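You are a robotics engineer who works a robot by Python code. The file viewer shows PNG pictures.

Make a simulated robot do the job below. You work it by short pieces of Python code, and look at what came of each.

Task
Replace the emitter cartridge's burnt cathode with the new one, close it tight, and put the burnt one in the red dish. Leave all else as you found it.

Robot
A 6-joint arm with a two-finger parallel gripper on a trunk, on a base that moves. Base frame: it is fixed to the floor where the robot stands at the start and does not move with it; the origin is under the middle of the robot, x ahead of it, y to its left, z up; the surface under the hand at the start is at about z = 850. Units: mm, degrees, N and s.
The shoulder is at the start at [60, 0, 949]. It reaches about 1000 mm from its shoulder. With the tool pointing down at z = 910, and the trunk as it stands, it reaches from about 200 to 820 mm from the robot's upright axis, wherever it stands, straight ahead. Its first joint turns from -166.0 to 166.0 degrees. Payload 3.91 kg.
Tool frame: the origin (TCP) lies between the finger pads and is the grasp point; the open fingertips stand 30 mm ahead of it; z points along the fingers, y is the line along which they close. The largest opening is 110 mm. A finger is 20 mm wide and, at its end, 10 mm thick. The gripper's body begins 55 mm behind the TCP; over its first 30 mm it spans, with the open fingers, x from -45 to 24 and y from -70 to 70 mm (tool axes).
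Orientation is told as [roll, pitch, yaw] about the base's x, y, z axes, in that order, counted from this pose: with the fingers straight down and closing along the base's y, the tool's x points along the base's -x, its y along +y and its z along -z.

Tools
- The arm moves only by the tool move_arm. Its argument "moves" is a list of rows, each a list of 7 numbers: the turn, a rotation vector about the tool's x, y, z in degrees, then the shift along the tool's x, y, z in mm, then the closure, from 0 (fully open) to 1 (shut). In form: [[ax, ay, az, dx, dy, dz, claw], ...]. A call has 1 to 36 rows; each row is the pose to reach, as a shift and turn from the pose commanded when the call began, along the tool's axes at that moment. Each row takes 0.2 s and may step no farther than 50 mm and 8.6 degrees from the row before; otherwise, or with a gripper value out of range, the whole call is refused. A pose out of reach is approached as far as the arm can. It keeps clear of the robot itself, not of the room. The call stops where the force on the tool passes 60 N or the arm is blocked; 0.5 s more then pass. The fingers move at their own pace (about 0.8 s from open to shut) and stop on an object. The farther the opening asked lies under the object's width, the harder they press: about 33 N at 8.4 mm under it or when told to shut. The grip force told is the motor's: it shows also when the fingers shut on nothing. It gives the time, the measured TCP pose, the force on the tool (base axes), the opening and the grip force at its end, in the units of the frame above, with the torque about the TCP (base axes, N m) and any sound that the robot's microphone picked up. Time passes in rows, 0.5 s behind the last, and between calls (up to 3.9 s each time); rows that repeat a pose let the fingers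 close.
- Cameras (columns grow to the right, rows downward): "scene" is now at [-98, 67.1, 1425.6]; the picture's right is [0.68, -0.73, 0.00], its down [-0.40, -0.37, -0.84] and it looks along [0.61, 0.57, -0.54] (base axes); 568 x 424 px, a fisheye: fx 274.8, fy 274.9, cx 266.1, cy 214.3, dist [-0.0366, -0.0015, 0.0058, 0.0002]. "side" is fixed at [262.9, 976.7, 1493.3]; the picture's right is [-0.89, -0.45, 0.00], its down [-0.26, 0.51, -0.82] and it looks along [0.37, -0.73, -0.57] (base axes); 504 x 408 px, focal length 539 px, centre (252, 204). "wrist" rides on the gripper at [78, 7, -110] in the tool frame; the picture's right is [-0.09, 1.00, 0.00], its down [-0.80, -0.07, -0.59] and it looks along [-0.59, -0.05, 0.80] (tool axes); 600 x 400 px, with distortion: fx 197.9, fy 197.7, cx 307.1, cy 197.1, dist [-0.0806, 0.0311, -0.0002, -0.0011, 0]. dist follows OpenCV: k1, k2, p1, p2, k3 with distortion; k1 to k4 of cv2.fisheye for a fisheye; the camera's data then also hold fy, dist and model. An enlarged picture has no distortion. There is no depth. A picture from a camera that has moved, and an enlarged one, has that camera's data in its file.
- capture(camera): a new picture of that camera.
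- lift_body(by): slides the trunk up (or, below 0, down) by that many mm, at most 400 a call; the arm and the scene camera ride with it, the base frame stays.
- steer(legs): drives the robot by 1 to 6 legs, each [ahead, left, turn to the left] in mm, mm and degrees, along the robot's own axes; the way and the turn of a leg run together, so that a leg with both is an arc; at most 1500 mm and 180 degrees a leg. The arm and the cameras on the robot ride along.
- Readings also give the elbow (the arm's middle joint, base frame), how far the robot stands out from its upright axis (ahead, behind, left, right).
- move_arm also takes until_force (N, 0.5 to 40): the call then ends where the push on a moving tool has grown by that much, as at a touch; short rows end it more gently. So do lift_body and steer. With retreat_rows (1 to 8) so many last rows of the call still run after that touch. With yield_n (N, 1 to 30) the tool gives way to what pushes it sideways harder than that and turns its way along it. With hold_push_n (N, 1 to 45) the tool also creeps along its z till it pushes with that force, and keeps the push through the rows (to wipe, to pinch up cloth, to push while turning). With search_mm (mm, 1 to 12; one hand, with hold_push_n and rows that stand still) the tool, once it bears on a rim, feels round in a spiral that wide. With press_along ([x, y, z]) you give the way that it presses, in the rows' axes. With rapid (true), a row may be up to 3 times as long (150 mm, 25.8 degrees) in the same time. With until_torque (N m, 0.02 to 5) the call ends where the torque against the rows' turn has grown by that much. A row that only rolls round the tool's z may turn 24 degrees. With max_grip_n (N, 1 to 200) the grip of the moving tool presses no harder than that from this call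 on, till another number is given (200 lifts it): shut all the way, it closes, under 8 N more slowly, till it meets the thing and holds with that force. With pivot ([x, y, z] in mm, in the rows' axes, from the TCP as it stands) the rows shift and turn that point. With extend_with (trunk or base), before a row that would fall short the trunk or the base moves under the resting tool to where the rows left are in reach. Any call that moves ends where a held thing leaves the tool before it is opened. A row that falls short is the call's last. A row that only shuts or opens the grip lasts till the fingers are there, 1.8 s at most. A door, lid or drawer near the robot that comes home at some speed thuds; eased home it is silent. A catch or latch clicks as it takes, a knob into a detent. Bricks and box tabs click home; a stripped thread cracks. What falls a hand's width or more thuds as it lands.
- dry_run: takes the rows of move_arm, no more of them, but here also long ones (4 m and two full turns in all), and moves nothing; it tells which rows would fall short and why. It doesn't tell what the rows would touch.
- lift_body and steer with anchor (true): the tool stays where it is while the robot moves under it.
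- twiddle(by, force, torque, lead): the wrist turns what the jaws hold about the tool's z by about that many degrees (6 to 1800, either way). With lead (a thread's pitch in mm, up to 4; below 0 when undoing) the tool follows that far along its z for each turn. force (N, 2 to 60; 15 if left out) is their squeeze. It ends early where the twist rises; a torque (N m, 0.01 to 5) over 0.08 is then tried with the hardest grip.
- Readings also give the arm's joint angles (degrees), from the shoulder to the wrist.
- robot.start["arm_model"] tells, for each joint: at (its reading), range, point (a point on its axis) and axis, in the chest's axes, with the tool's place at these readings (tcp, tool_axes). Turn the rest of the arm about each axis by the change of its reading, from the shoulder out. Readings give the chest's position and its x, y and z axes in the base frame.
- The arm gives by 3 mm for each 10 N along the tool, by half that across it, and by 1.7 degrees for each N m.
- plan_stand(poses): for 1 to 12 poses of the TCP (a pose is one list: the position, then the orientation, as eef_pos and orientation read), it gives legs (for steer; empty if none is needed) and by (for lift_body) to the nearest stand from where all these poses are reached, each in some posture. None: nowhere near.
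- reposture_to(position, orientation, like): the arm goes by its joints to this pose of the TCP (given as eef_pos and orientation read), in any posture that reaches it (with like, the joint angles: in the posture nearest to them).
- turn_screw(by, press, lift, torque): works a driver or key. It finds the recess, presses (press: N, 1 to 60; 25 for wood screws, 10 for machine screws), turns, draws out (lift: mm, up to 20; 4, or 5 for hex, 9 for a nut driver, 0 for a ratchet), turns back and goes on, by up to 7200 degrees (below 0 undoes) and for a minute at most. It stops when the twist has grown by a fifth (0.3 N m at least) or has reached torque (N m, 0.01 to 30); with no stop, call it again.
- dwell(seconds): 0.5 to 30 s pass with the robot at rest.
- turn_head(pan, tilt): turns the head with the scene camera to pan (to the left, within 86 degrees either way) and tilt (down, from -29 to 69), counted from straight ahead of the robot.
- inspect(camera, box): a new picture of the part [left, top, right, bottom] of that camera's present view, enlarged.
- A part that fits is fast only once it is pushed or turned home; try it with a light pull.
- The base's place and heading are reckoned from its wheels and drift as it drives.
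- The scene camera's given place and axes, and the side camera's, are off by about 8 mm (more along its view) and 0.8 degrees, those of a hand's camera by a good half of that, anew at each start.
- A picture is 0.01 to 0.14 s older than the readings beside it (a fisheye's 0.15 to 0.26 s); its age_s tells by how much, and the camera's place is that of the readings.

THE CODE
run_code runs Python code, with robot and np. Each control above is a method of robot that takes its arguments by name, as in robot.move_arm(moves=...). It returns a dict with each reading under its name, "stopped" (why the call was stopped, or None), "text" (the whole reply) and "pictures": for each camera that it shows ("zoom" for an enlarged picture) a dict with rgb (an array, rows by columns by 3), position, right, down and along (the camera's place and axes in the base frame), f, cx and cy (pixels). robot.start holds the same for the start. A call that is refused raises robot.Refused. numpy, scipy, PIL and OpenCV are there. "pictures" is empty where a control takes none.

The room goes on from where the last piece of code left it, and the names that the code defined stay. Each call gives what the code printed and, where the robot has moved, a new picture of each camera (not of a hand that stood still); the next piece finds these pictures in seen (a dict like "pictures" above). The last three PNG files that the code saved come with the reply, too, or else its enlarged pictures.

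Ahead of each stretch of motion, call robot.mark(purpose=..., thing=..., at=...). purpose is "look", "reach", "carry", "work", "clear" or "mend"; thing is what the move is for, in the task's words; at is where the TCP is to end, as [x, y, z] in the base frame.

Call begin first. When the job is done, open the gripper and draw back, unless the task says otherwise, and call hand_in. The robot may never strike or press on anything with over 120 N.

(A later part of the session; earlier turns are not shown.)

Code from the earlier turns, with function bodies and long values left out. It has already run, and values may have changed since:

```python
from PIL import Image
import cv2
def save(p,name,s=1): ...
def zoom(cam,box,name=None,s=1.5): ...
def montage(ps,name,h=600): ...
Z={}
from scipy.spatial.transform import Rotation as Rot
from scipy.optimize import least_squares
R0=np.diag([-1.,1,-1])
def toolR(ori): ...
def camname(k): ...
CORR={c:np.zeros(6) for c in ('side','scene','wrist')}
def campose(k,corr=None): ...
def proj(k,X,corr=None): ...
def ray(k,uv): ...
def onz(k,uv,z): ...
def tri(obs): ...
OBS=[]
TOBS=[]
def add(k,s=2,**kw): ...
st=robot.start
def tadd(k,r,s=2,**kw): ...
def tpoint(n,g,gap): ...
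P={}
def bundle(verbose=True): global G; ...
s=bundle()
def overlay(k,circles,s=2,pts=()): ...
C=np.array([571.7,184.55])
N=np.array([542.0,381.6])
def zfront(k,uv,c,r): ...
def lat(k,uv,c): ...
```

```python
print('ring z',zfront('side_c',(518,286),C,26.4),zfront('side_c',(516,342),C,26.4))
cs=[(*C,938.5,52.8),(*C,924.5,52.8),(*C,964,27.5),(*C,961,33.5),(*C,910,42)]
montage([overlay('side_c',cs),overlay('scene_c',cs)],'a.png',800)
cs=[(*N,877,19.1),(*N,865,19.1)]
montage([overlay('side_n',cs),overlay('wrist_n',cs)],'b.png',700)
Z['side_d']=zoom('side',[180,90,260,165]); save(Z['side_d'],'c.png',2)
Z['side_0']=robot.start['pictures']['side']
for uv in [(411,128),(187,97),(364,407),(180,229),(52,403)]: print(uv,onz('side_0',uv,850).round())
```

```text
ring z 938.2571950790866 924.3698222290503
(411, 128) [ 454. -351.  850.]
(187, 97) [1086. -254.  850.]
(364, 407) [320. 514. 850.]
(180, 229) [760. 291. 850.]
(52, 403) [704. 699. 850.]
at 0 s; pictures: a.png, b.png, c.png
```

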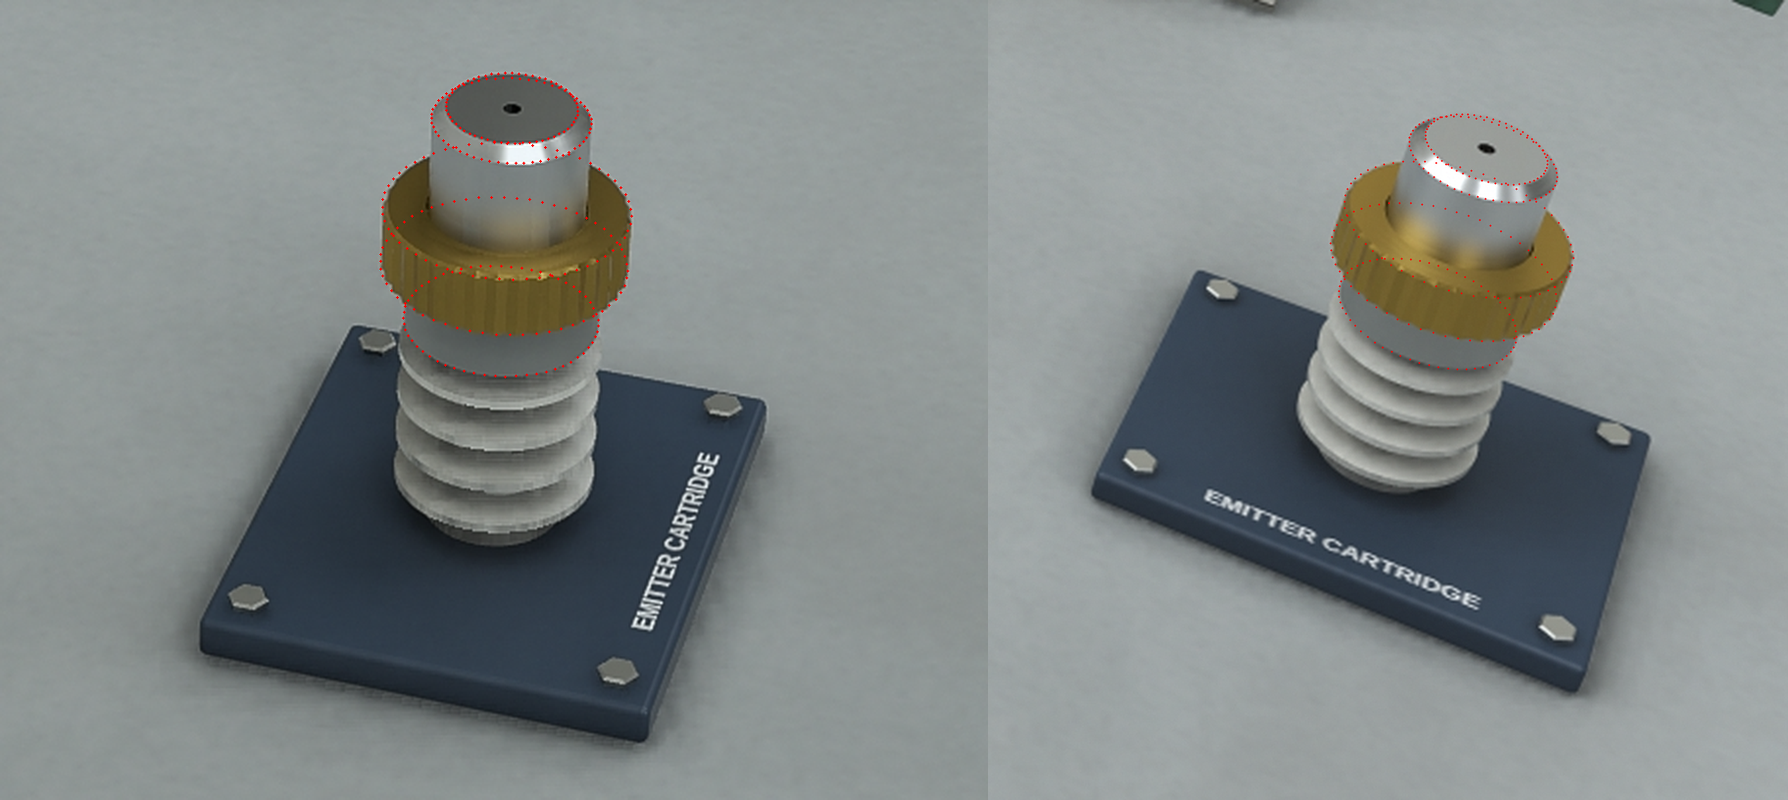

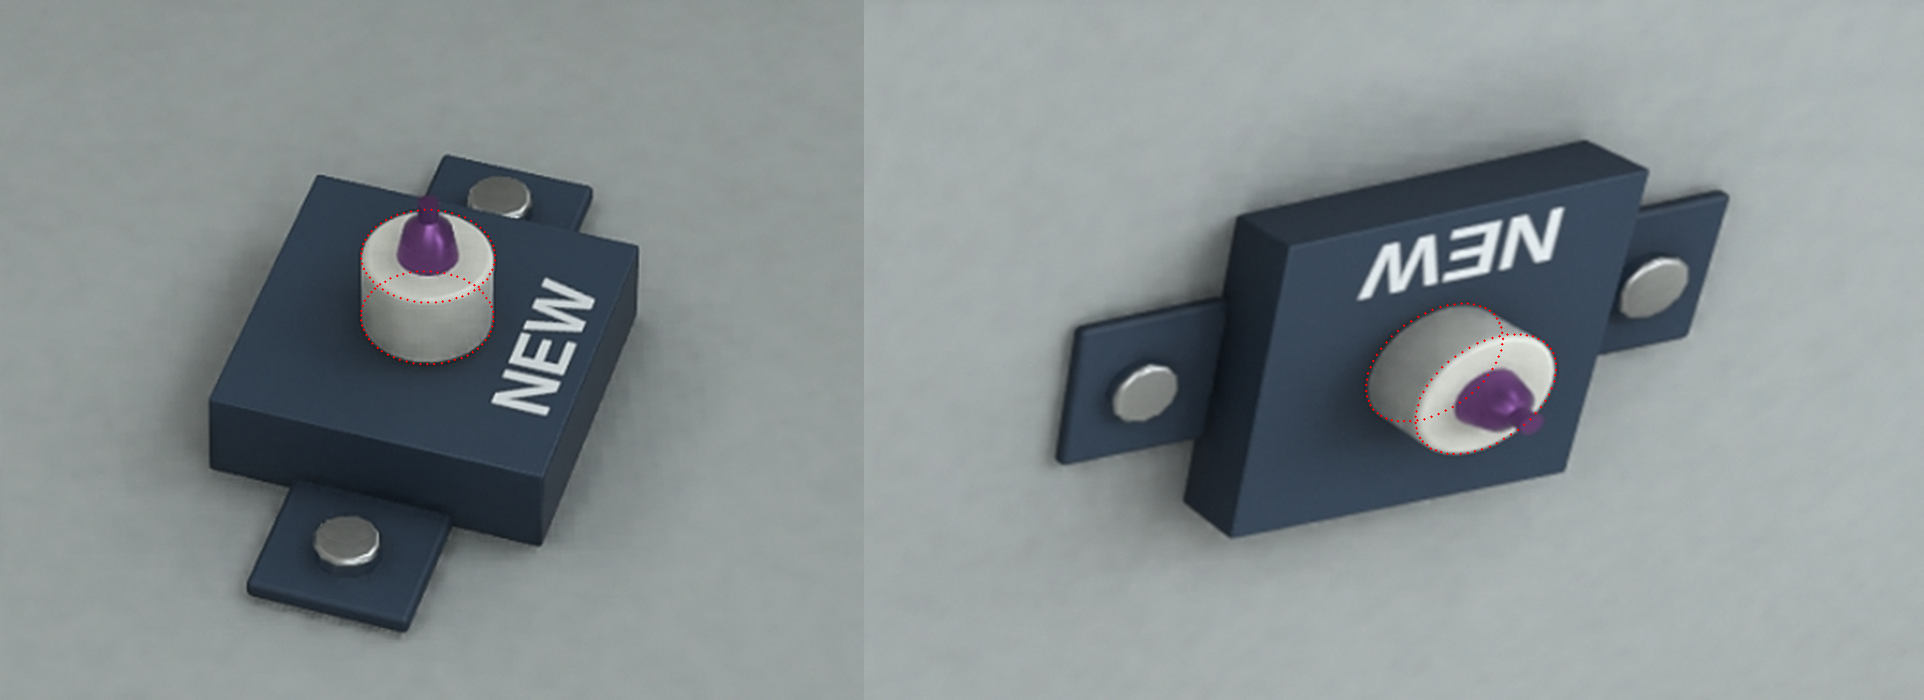

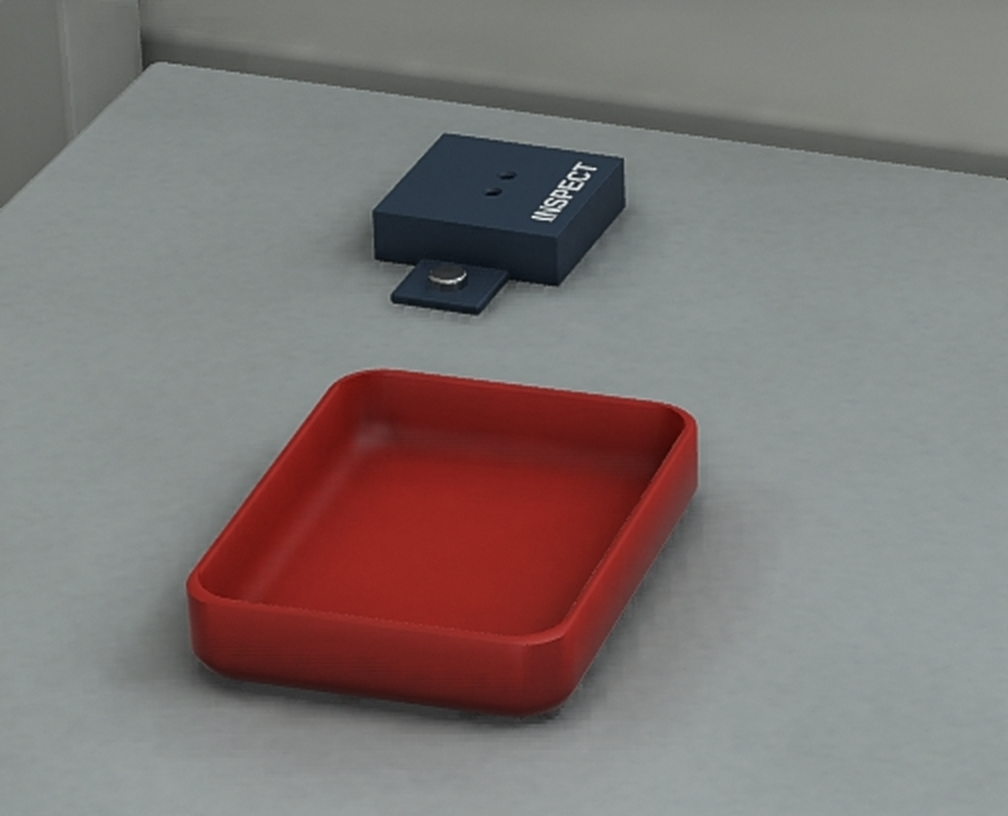

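```python
for a,b in [((197,592),(557,704)),((555,640),(563,812)),((690,410),(942,912)),((345,373),(905,792))]:
    print(tri([('side_d',np.array(a)/2),('scene_f',np.array(b)/2)]).round(1))
h1=onz('side_d',(493/2,191/2),864.3);h2=onz('side_d',(507.5/2,175/2),864.3); print(h1,h2,h1-h2)
cmdP=np.array(st['eef_pos'],float); cmdR=toolR([0,0,0])
def row(p,R,claw,P0=None,Rb=None):
    P0=cmdP if P0 is None else P0; Rb=cmdR if Rb is None else Rb
    return list(Rot.from_matrix(Rb.T@R).as_rotvec(degrees=True))+list(Rb.T@(np.array(p)-P0))+[claw]
print(robot.plan_stand(poses=[[572,184,955,0,0,8],[542,382,897,0,0,8],[880,-30,895,0,0,8],[880,-30,940,0,0,8]]))
print(robot.dry_run(moves=[row([870,-20,895],toolR([0,0,8]),0)])['text'])
```

```text
[899.1  19.4 872. ]
[816.1   5.6 873.4]
[ 842.8 -107.   873.1]
[928.1 -93.3 869.6]
[ 951.40221051 -206.09156642  864.3       ] [ 952.81589356 -216.10663967  864.3       ] [-1.41368305 10.01507325  0.        ]
{'stopped': None, 'text': 'legs: [[225.0, 0.0, 0.0]]\nby: 0.0', 'legs': [[225.0, 0.0, 0.0]], 'by': 0.0, 'pictures': {}}
would fall short: row 1 (row 1: joint 3 at its end (1 is at the shoulder); short by 44.0 mm and 1.0 degrees; no clear posture reaches the last pose from here; it does with the base 100.0 mm ahead and 0.0 to the left; it does with the tool turned by [4.0, -30.0, 0.0] degrees about the base axes; with extend_with the robot looks for a place from which the rows are in reach)
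at 0 s; pictures: scene, wrist, side
```

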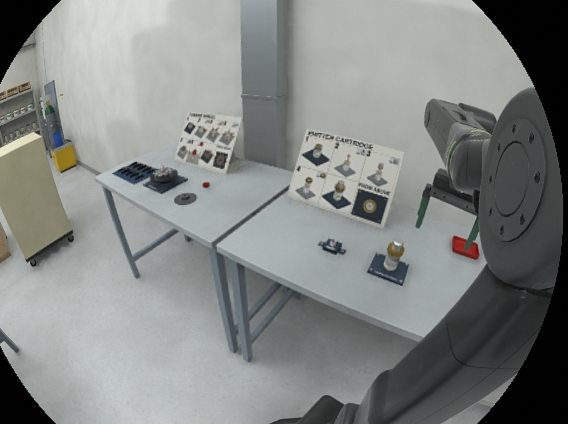

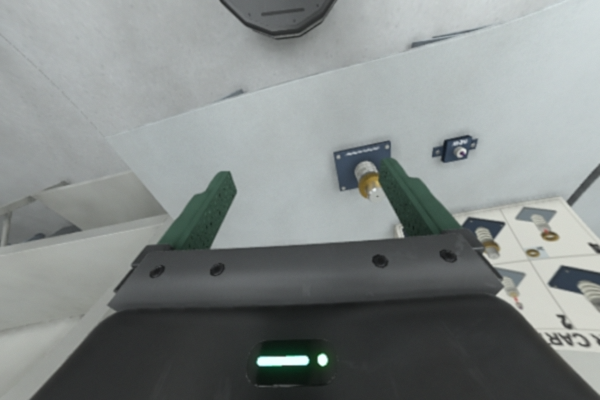

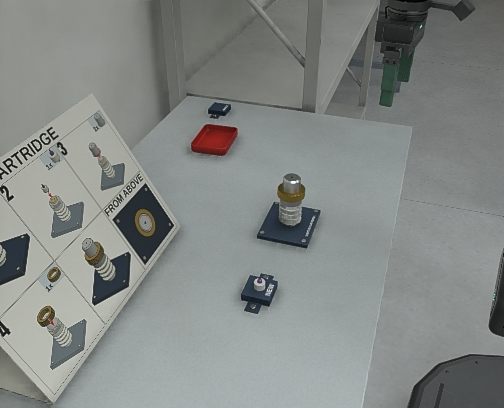

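```python
from scipy.spatial.transform import Slerp
print(robot.dry_run(moves=[row([858,-44,895],toolR([0,-22,0]),0),row([858,-44,960],toolR([0,-22,0]),0)])['text'])
cmdC=0.0; last=st
def claw(g): return 1-g/110.
def show(r):
    print({k:r.get(k) for k in ('stopped','time_s','eef_pos','orientation','wrist_force','moment','finger_gap','gripper_force','joint angles','chest position')})
def send(poses,**kw):
    global cmdP,cmdR,cmdC,last
    rows=[[float(v) for v in row(p,R,c)] for p,R,c in poses]
    r=robot.move_arm(moves=rows,**kw); last=r
    if r['stopped'] or 'hold_push_n' in kw or 'yield_n' in kw:
        cmdP=np.array(r['eef_pos'],float); cmdR=toolR(r['orientation'])
    else: cmdP=np.array(poses[-1][0],float); cmdR=poses[-1][1]
    cmdC=poses[-1][2]
    return r
def path(pts,ori=None,c=None,v=38,w=6.5,blend=30,rspan=(0,1),cspan=(0,1),nmin=3):
    # rounded polyline with eased timing
    pts=[cmdP.copy()]+[np.array(p,float) for p in pts]
    dense=[pts[0]]
    for i in range(1,len(pts)-1):
        a,b,d=pts[i-1],pts[i],pts[i+1]; la=np.linalg.norm(a-b); ld=np.linalg.norm(d-b)
        bl=blend[i-1] if np.ndim(blend) else blend
        p0=b+(a-b)/la*min(bl,la*(0.95 if i==1 else .5)); p2=b+(d-b)/ld*min(bl,ld*(0.95 if i==len(pts)-2 else .5))
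        for t in np.linspace(0,1,20): dense.append((1-t)**2*p0+2*t*(1-t)*b+t*t*p2)
    dense.append(pts[-1]); dense=np.array(dense)
    S=np.r_[0,np.cumsum(np.linalg.norm(np.diff(dense,axis=0),axis=1))]; L=S[-1]
    R1=cmdR if ori is None else toolR(ori); c1=cmdC if c is None else c
    ang=np.degrees(Rot.from_matrix(cmdR.T@R1).magnitude())
    n=max(nmin,int(np.ceil(1.5*L/v)),int(np.ceil(1.5*ang/(rspan[1]-rspan[0])/w)))
    sl=Slerp([0,1],Rot.from_matrix([cmdR,R1])); out=[]
    for t in np.arange(1,n+1)/n:
        u=3*t*t-2*t**3
        p=np.array([np.interp(u*L,S,dense[:,j]) for j in range(3)])
        ur=np.clip((u-rspan[0])/(rspan[1]-rspan[0]),0,1); uc=np.clip((u-cspan[0])/(cspan[1]-cspan[0]),0,1)
        out.append((p,sl(ur).as_matrix(),cmdC+(c1-cmdC)*uc))
    return out
robot.mark(purpose='reach',thing="emitter cartridge's ring nut",at=[571.7,184.5,956])
r=send(path([[*C,1008]],[0,0,8.5],claw(76))); show(r); r1=r
```

```text
every row is in reach
{'stopped': None, 'time_s': 3.0, 'eef_pos': [573.2, 183.9, 1009.3], 'orientation': [0.0, 0.2, 8.3], 'wrist_force': [-0.4, -0.2, 0.0], 'moment': [0.0, 0.0, -0.02], 'finger_gap': 77.3, 'gripper_force': 0.2, 'joint angles': [-26.6, 33.6, 0.0, 67.7, 0.2, 78.7, 18.2], 'chest position': [1.2, 0.6, 948.6]}
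at 3 s; pictures: scene, wrist, side
```

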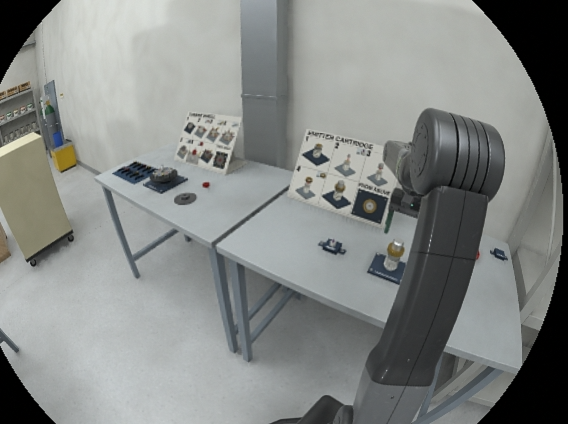

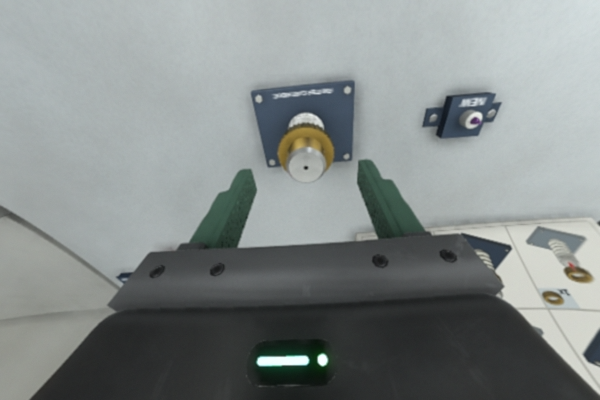

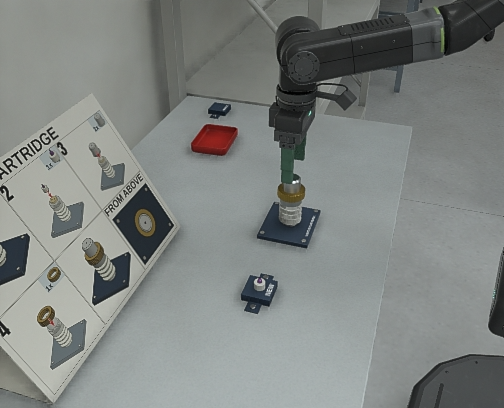

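```python
Z['wrist_c1']=zoom('wrist',[225,72,390,200]); Z['wrist_n1']=zoom('wrist',[415,82,510,145]); Z['side_c1']=zoom('side',[245,110,335,205])
save(Z['wrist_c1'],'a.png',2); save(Z['wrist_n1'],'b.png',2); save(Z['side_c1'],'c.png',2)
print({a:b for a,b in Z['wrist_c1'].items() if a!='rgb'})
rr=robot.capture(camera='wrist'); print(rr.keys(), rr['text'])
```

```text
{'position': array([ 493.1,  180. , 1119.7]), 'right': array([-0.0574,  0.9984,  0.0028]), 'down': array([0.8055, 0.0447, 0.5909]), 'along': array([ 0.5898,  0.0361, -0.8068]), 'f': 588.0, 'cx': 297.8, 'cy': 386.8, 'age_s': 0.042}
dict_keys(['stopped', 'text', 'taken', 'pictures']) taken
at 3 s; pictures: a.png, b.png, c.png
```

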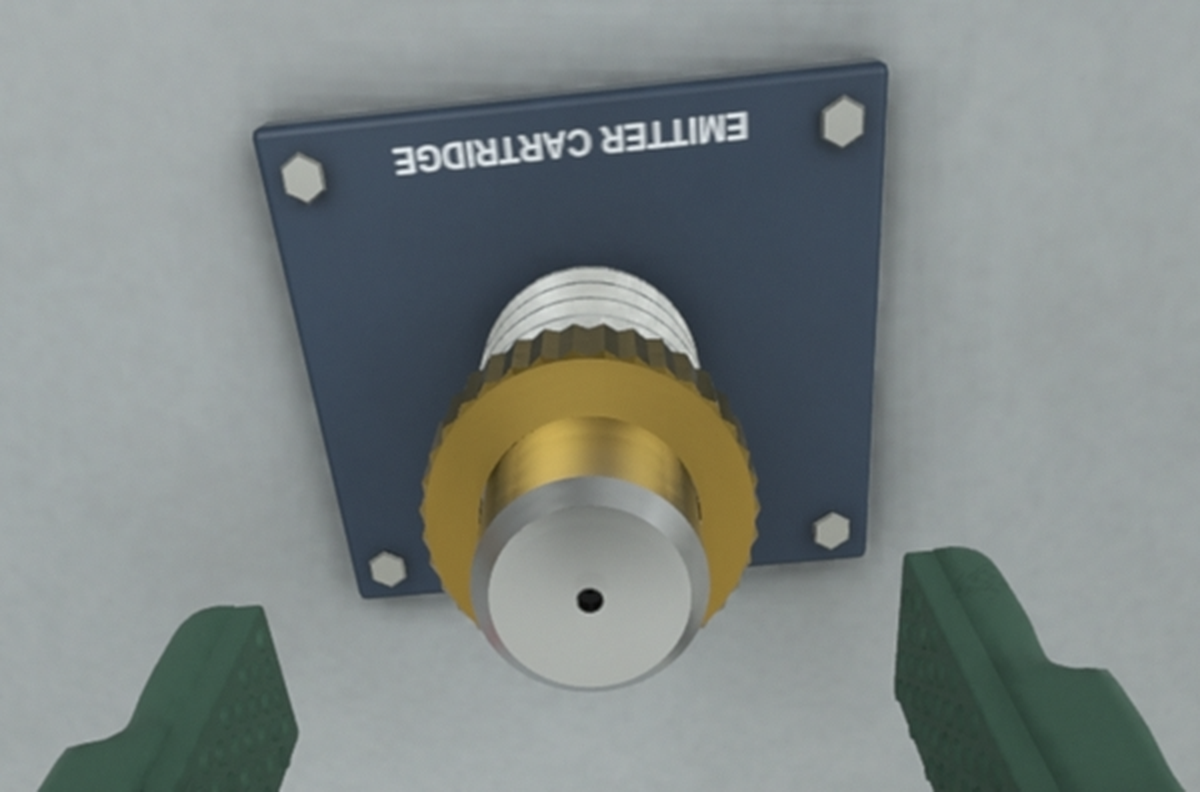

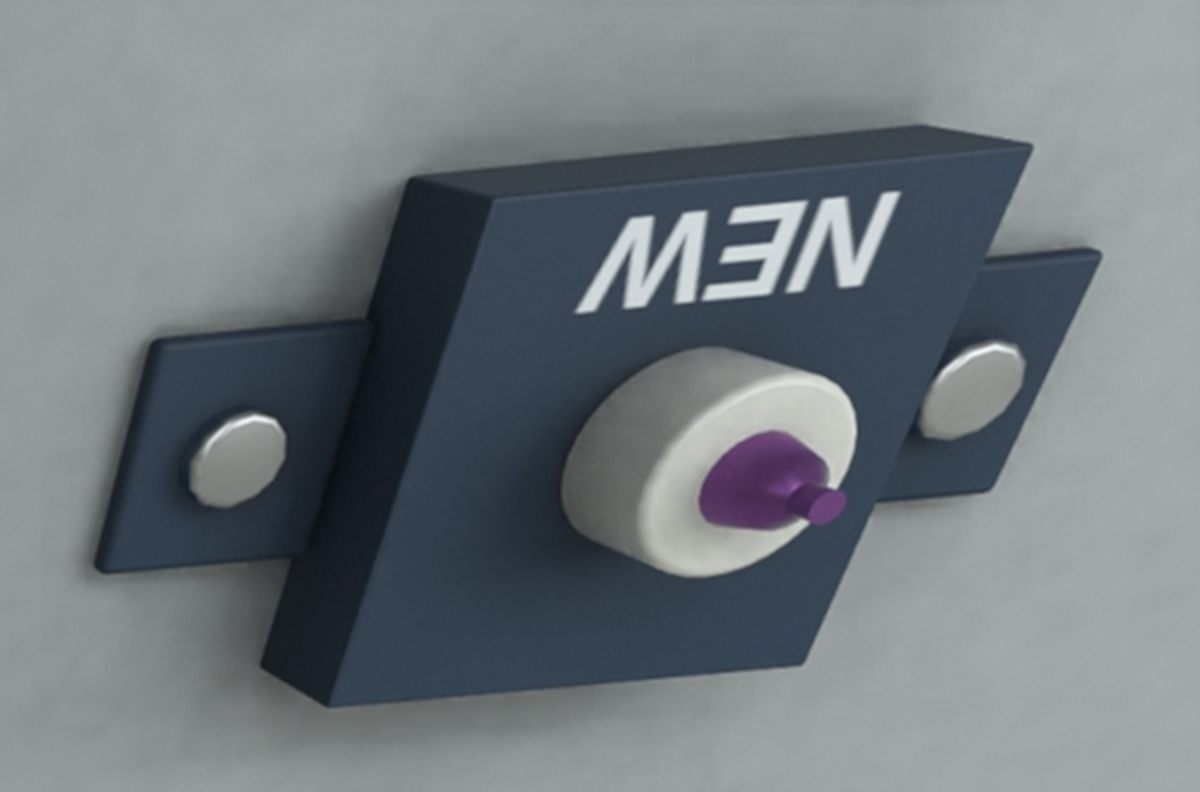

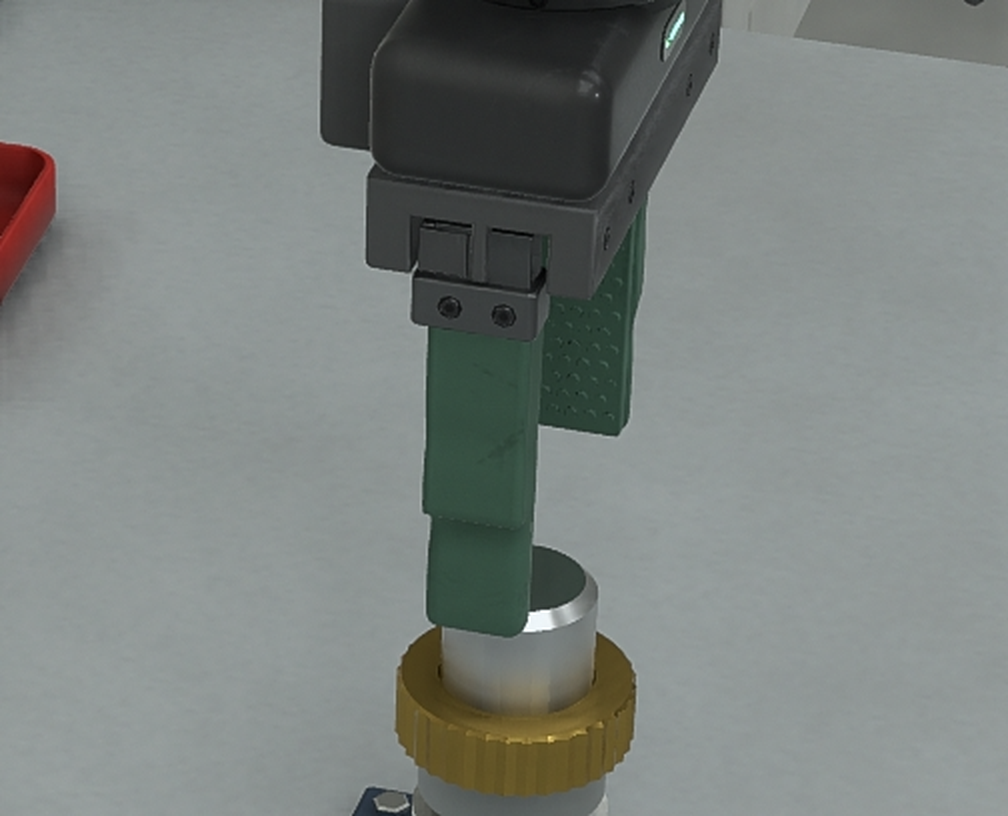

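```python
def tool_from_cam(k):
    a=Z['wrist_c']; b=Z[k]
    Ra=np.array([a['right'],a['down'],a['along']]).T; Rb=np.array([b['right'],b['down'],b['along']]).T
    D=Rb@Ra.T
    t=b['position']+D@(np.array(st['eef_pos'])-a['position'])
    return t,Rot.from_matrix(D).as_euler('xyz',degrees=True)
print(tool_from_cam('wrist_c1'))
add('wrist_c1',NL=(843.5,121),NR=(304,178),FR=(387.5,569),FL=(832,531),hole=(590,600))
add('wrist_n1',nNL=(1033,145),nNR=(494,200),nFR=(329,707),nFL=(804,664),sL=(974,390),sR=(239,461),tip=(827,506))
tadd('wrist_c1',r1,fmp=(262,605),fmm=(299,733),fpp=(904,554),fpm=(894,692))
tadd('side_c1',r1,fmp=(621,437),spo=(607,238),spi=(631,191),smi=(690,85),smo=(712,44))
s=bundle(); print(s.fun.round(1))
```

```text
(array([ 570.85009665,  184.93232702, 1009.22256003]), array([0.20849419, 0.18151861, 8.27039359]))
rms 0.8843998620905249 max 2.7755234240145796
side [ -0.03  -0.5    0.1   10.65  -3.12 -13.27]
scene [ 0.38 -0.53 -0.09 -0.63  4.3  14.76]
wrist [-0.24  0.4  -0.14  0.4  -3.59 10.21]
G [ 24.04  24.71  44.89 -65.4    9.77  29.63   0.85]
FL [606.5  242.77 863.45] [0.43 0.28 0.92]
FR [622.47 142.2  862.93] [0.49 0.26 0.96]
NL [525.45 230.14 862.85] [0.37 0.28 0.89]
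NR [541.22 129.54 862.91] [0.42 0.27 0.91]
hole [573.12 185.76 965.19] [0.38 0.19 0.85]
nFL [563.62 411.67 865.34] [0.36 0.36 0.89]
nFR [571.35 362.86 865.06] [0.35 0.32 0.88]
nNL [514.69 403.79 864.92] [0.35 0.38 0.89]
nNR [522.46 355.11 864.84] [0.34 0.33 0.88]
sL [537.39 420.04 856.98] [0.35 0.38 0.89]
sR [548.93 346.79 856.78] [0.34 0.32 0.88]
tip [542.89 383.25 888.17] [0.35 0.35 0.87]
[ 0.8  0.  -0.1  0.1 -0.1 -0.2  0.5 -0.2  0.3 -0.1  0.6 -0.4  0.9 -0.5  0.4 -1.2  0.1 -0.7  0.3  0.4 -0.5 -0.   0.2  0.3  0.5  0.4  0.6  0.4  0.1 -1.3 -0.6
  0.4 -0.1 -0.5 -0.7 -0.3 -0.1  0.5 -0.2  0.6  0.4  0.8  0.1 -0.9 -0.3 -0.1 -0.1 -0.1 -0.  -0.1  0.4  0.6  0.4  0.3  0.3  0.1 -0.5 -0.2 -0.3 -0.5 -0.   0.1
  0.3 -0.1  1.2  0.5  0.2 -0.1  0.3  0.1 -0.1  0.5 -1.1  0.2 -0.1  1.  -0.3  0.5  0.1  0.9 -0.5 -0.2  0.2  0.  -0.1 -0.1 -0.3  0.2 -0.1  0.7 -0.1  0.1  0.1
  0.3 -0.1 -2.1 -0.1 -1.4  0.1 -1.4 -0.5  0.  -0.1 -1.5  0.6 -0.9  2.  -0.2  0.9  0.3  0.9  0.5  0.3  1.   1.1  1.   0.8  0.7 -0.6  0.7 -0.7  1.2  1.8  0.2
  0.6 -0.1 -2.  -0.6 -2.6  1.4 -2.5  1.5 -2.7  1.8 -2.8  1.1 -1.  -0.5 -1.9 -1.9 -1.3 -1.2 -1.6 -0.9 -1.4 -0.7 -0.  -0.8  0.2  2.1 -0.6 -1.7  0.6 -0.9 -0.1
 -0.1  0.9  1.8 -0.7  1.1 -0.4  0.1 -1.2  2.1 -0.3 -0.5  1.2]
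at 3 s; pictures: none, as the robot has not moved
```

```python
def settled(k=None):
    if k is None:
        Z['wrist_tmp']=robot.capture(camera='wrist')['pictures']['wrist']; k='wrist_tmp'
    t,o=tool_from_cam(k); return dict(eef_pos=t,orientation=o,finger_gap=last['finger_gap'])
q=settled('wrist_c1'); print(settled())
TOBS=[(k,n,uv,q['eef_pos'],toolR(q['orientation']),g) if k.endswith('c1') else (k,n,uv,t,R,g) for k,n,uv,t,R,g in TOBS]
s=bundle(); print(s.fun.round(1))
```

```text
{'eef_pos': array([ 570.85009665,  184.93232702, 1009.22256003]), 'orientation': array([0.20849419, 0.18151861, 8.27039359]), 'finger_gap': 77.3}
rms 0.5115561898505724 max 1.9454814875301856
side [ 0.01 -0.13  0.02  5.74 -1.66 -9.48]
scene [ 0.38 -0.45  0.1  -2.69  3.63 14.14]
wrist [-0.05  0.37  0.04  0.68 -4.16  9.34]
G [ 23.68  25.24  45.99 -64.73   9.75  29.65   0.85]
FL [604.62 242.91 863.74] [0.42 0.28 0.92]
FR [620.22 142.35 863.12] [0.49 0.26 0.96]
NL [523.71 230.57 863.19] [0.37 0.28 0.89]
NR [539.16 129.92 863.12] [0.42 0.27 0.91]
hole [571.76 185.98 964.98] [0.37 0.19 0.85]
nFL [562.34 411.86 865.89] [0.36 0.36 0.89]
nFR [569.92 363.07 865.51] [0.35 0.32 0.88]
nNL [513.48 404.19 865.58] [0.35 0.38 0.89]
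nNR [521.11 355.52 865.38] [0.34 0.33 0.88]
sL [536.14 420.32 857.65] [0.35 0.38 0.89]
sR [547.46 347.09 857.29] [0.34 0.32 0.88]
tip [541.68 383.61 888.61] [0.35 0.34 0.88]
[ 0.7 -0.2 -0.2 -0.1 -0.3 -0.1  0.2 -0.2 -0.   0.3  0.5 -0.1  0.7 -0.1  0.3 -0.9 -0.1 -0.4  0.5  0.6 -0.5  0.3 -0.1  0.   0.1  0.   0.3 -0.2  0.2 -1.5 -0.5
  0.2 -0.  -0.4 -0.5 -0.2  0.2  0.4 -0.1  0.6  0.3  0.8  0.  -0.5 -0.4  0.3 -0.2  0.1 -0.1  0.1  0.2  0.9  0.3  0.6  0.3  0.4 -0.3  0.1 -0.2 -0.2 -0.6 -0.2
 -0.3 -0.3  1.   0.6 -0.  -0.  -0.   0.  -0.1  0.3 -1.2 -0.1 -0.3  0.6 -0.3  0.2  0.3  0.6 -0.4 -0.4  0.2 -0.2 -0.  -0.7 -0.1 -0.4  0.   0.3 -0.1 -0.3  0.1
 -0.   0.1 -0.4 -0.   0.1 -0.7 -0.1 -1.1  1.1  0.1 -0.   0.9  0.2  0.6  0.  -0.3  0.  -0.1 -0.6 -0.7 -0.1 -0.3  0.6 -0.4 -0.2  0.1  0.3 -0.   0.3 -0.2  0.1
 -0.1 -0.   0.1 -0.1 -0.7 -0.3 -0.7  0.  -0.4 -0.1 -0.5 -0.6 -0.5 -0.  -0.  -0.1  0.8  0.1  0.6 -0.4  0.9 -0.7  0.  -0.2  0.   1.1 -0.3 -1.2  0.6 -0.8  0.2
 -0.5  0.7  1.8 -0.1  1.   0.1  0.2 -1.4  1.9 -0.4 -0.5  1.2]
at 3 s; pictures: none, as the robot has not moved
```

```python
C=np.array([571.8,186.2]); N=np.array([541.7,383.6])
r=send(path([[C[0]+0.5,C[1]-0.2,955.8]],[-0.1,-0.1,8.6],claw(64),v=20)); show(r)
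Z['wrist_c2']=zoom('wrist',[225,100,390,240]); Z['side_c2']=zoom('side',[245,140,335,235]); q2=settled('wrist_c2'); print(q2)
cs=[(*C,939.5,52.8),(*C,925.5,52.8),(*C,965,27.5),(*C,962,33.5)]
Image.fromarray(overlay('wrist_c2',cs,pts=[P['hole']])).save('a.png'); Image.fromarray(overlay('side_c2',cs)).save('b.png')
```

```text
{'stopped': None, 'time_s': 4.1, 'eef_pos': [572.5, 185.9, 957.7], 'orientation': [0.0, 0.0, 8.6], 'wrist_force': [0.0, 0.1, 0.3], 'moment': [0.01, -0.01, 0.02], 'finger_gap': 65.5, 'gripper_force': 0.2, 'joint angles': [-26.7, 36.4, 0.0, 72.2, -0.1, 71.4, 18.1], 'chest position': [1.4, 0.6, 948.6]}
{'eef_pos': array([571.62959741, 186.75261385, 955.15130452]), 'orientation': array([-0.12654192, -0.03357478,  8.56241261]), 'finger_gap': 65.5}
at 4 s; pictures: scene, wrist, side, a.png, b.png
```

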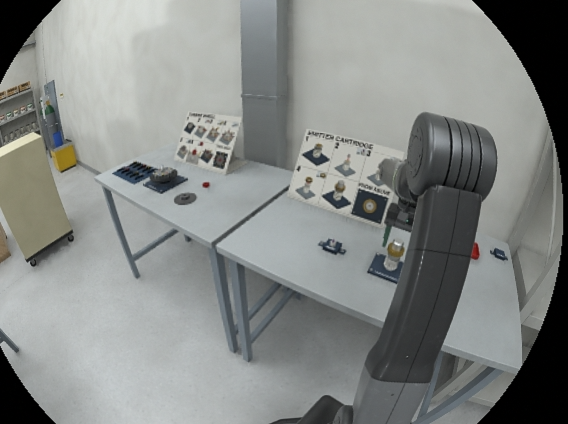

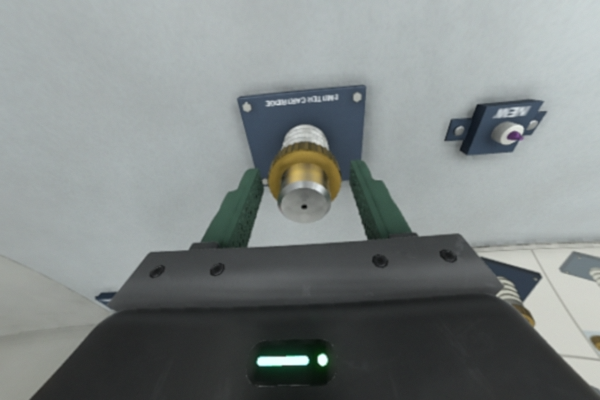

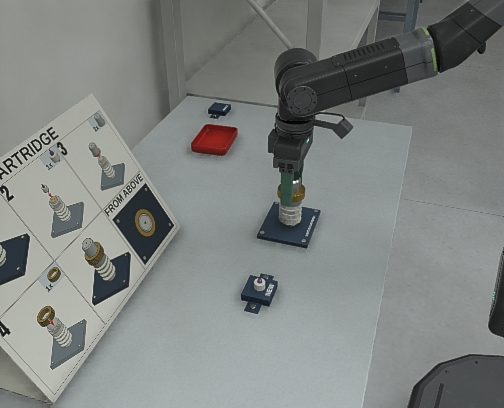

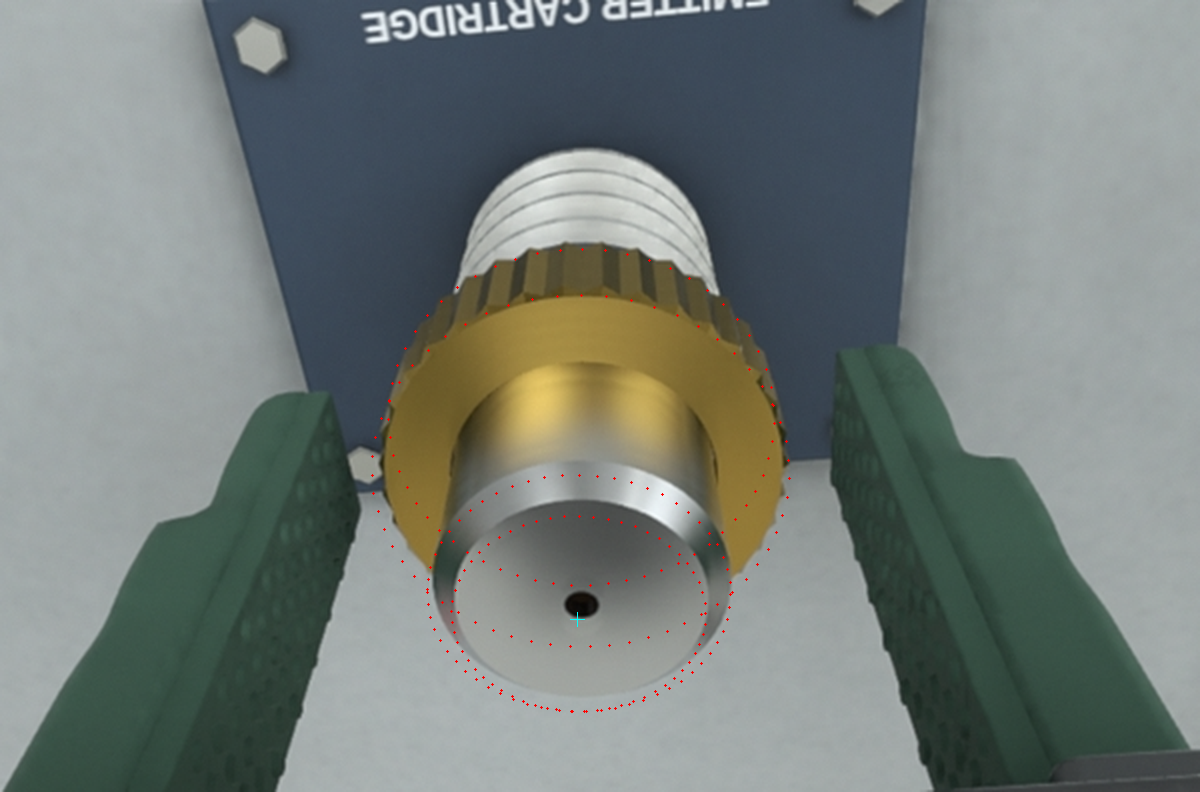

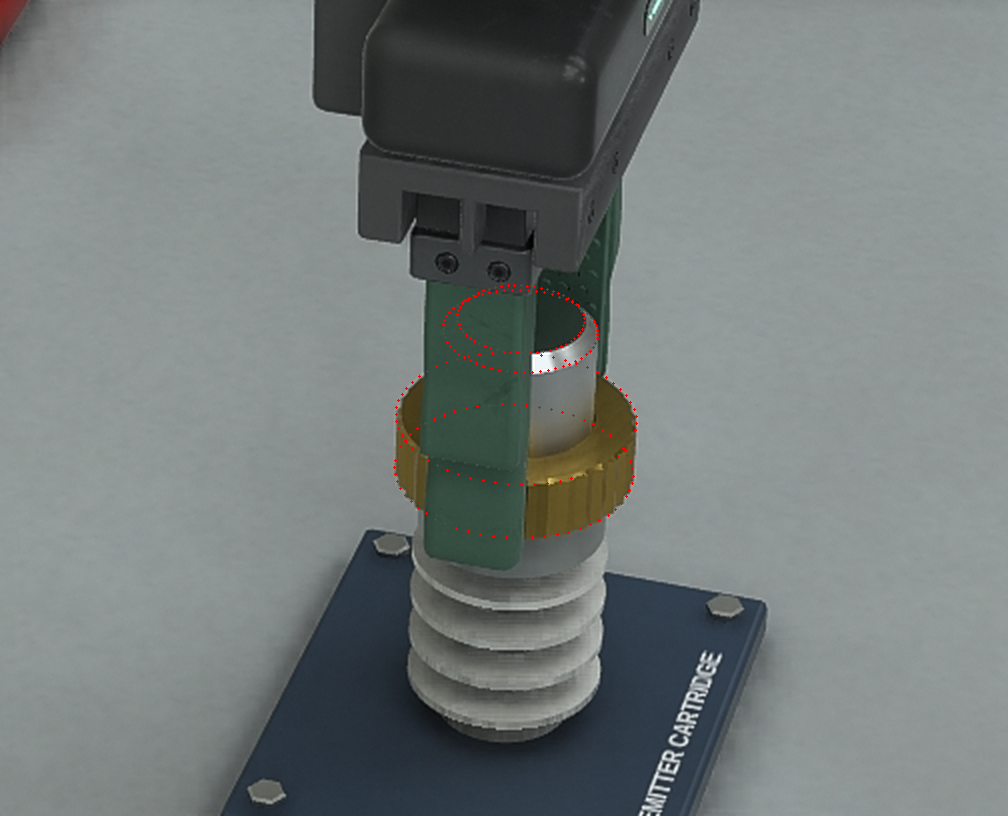

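```python
Z['wrist_c2b']=zoom('wrist',[215,75,400,235]); Z['wrist_n2']=zoom('wrist',[435,90,555,165])
save(Z['wrist_c2b'],'a.png',2); save(Z['wrist_n2'],'b.png',2)
Z['scene_c2']=zoom('scene',[360,205,425,290]); save(Z['scene_c2'],'c.png',2)
print(settled('wrist_c2b'), {a:b for a,b in Z['scene_c2'].items() if a!='rgb'})
```

```text
{'eef_pos': array([571.62959741, 186.75261385, 955.15130452]), 'orientation': array([-0.12654192, -0.03357478,  8.56241261]), 'finger_gap': 65.5} {'position': array([ -96.8,   67.9, 1425.7]), 'right': array([ 0.6825, -0.7309, -0.0002]), 'down': array([-0.3986, -0.3719, -0.8383]), 'along': array([ 0.6127,  0.5722, -0.5452]), 'f': 1552.2, 'cx': -526.9, 'cy': 60.1, 'age_s': 0.249}
at 4 s; pictures: a.png, b.png, c.png
```

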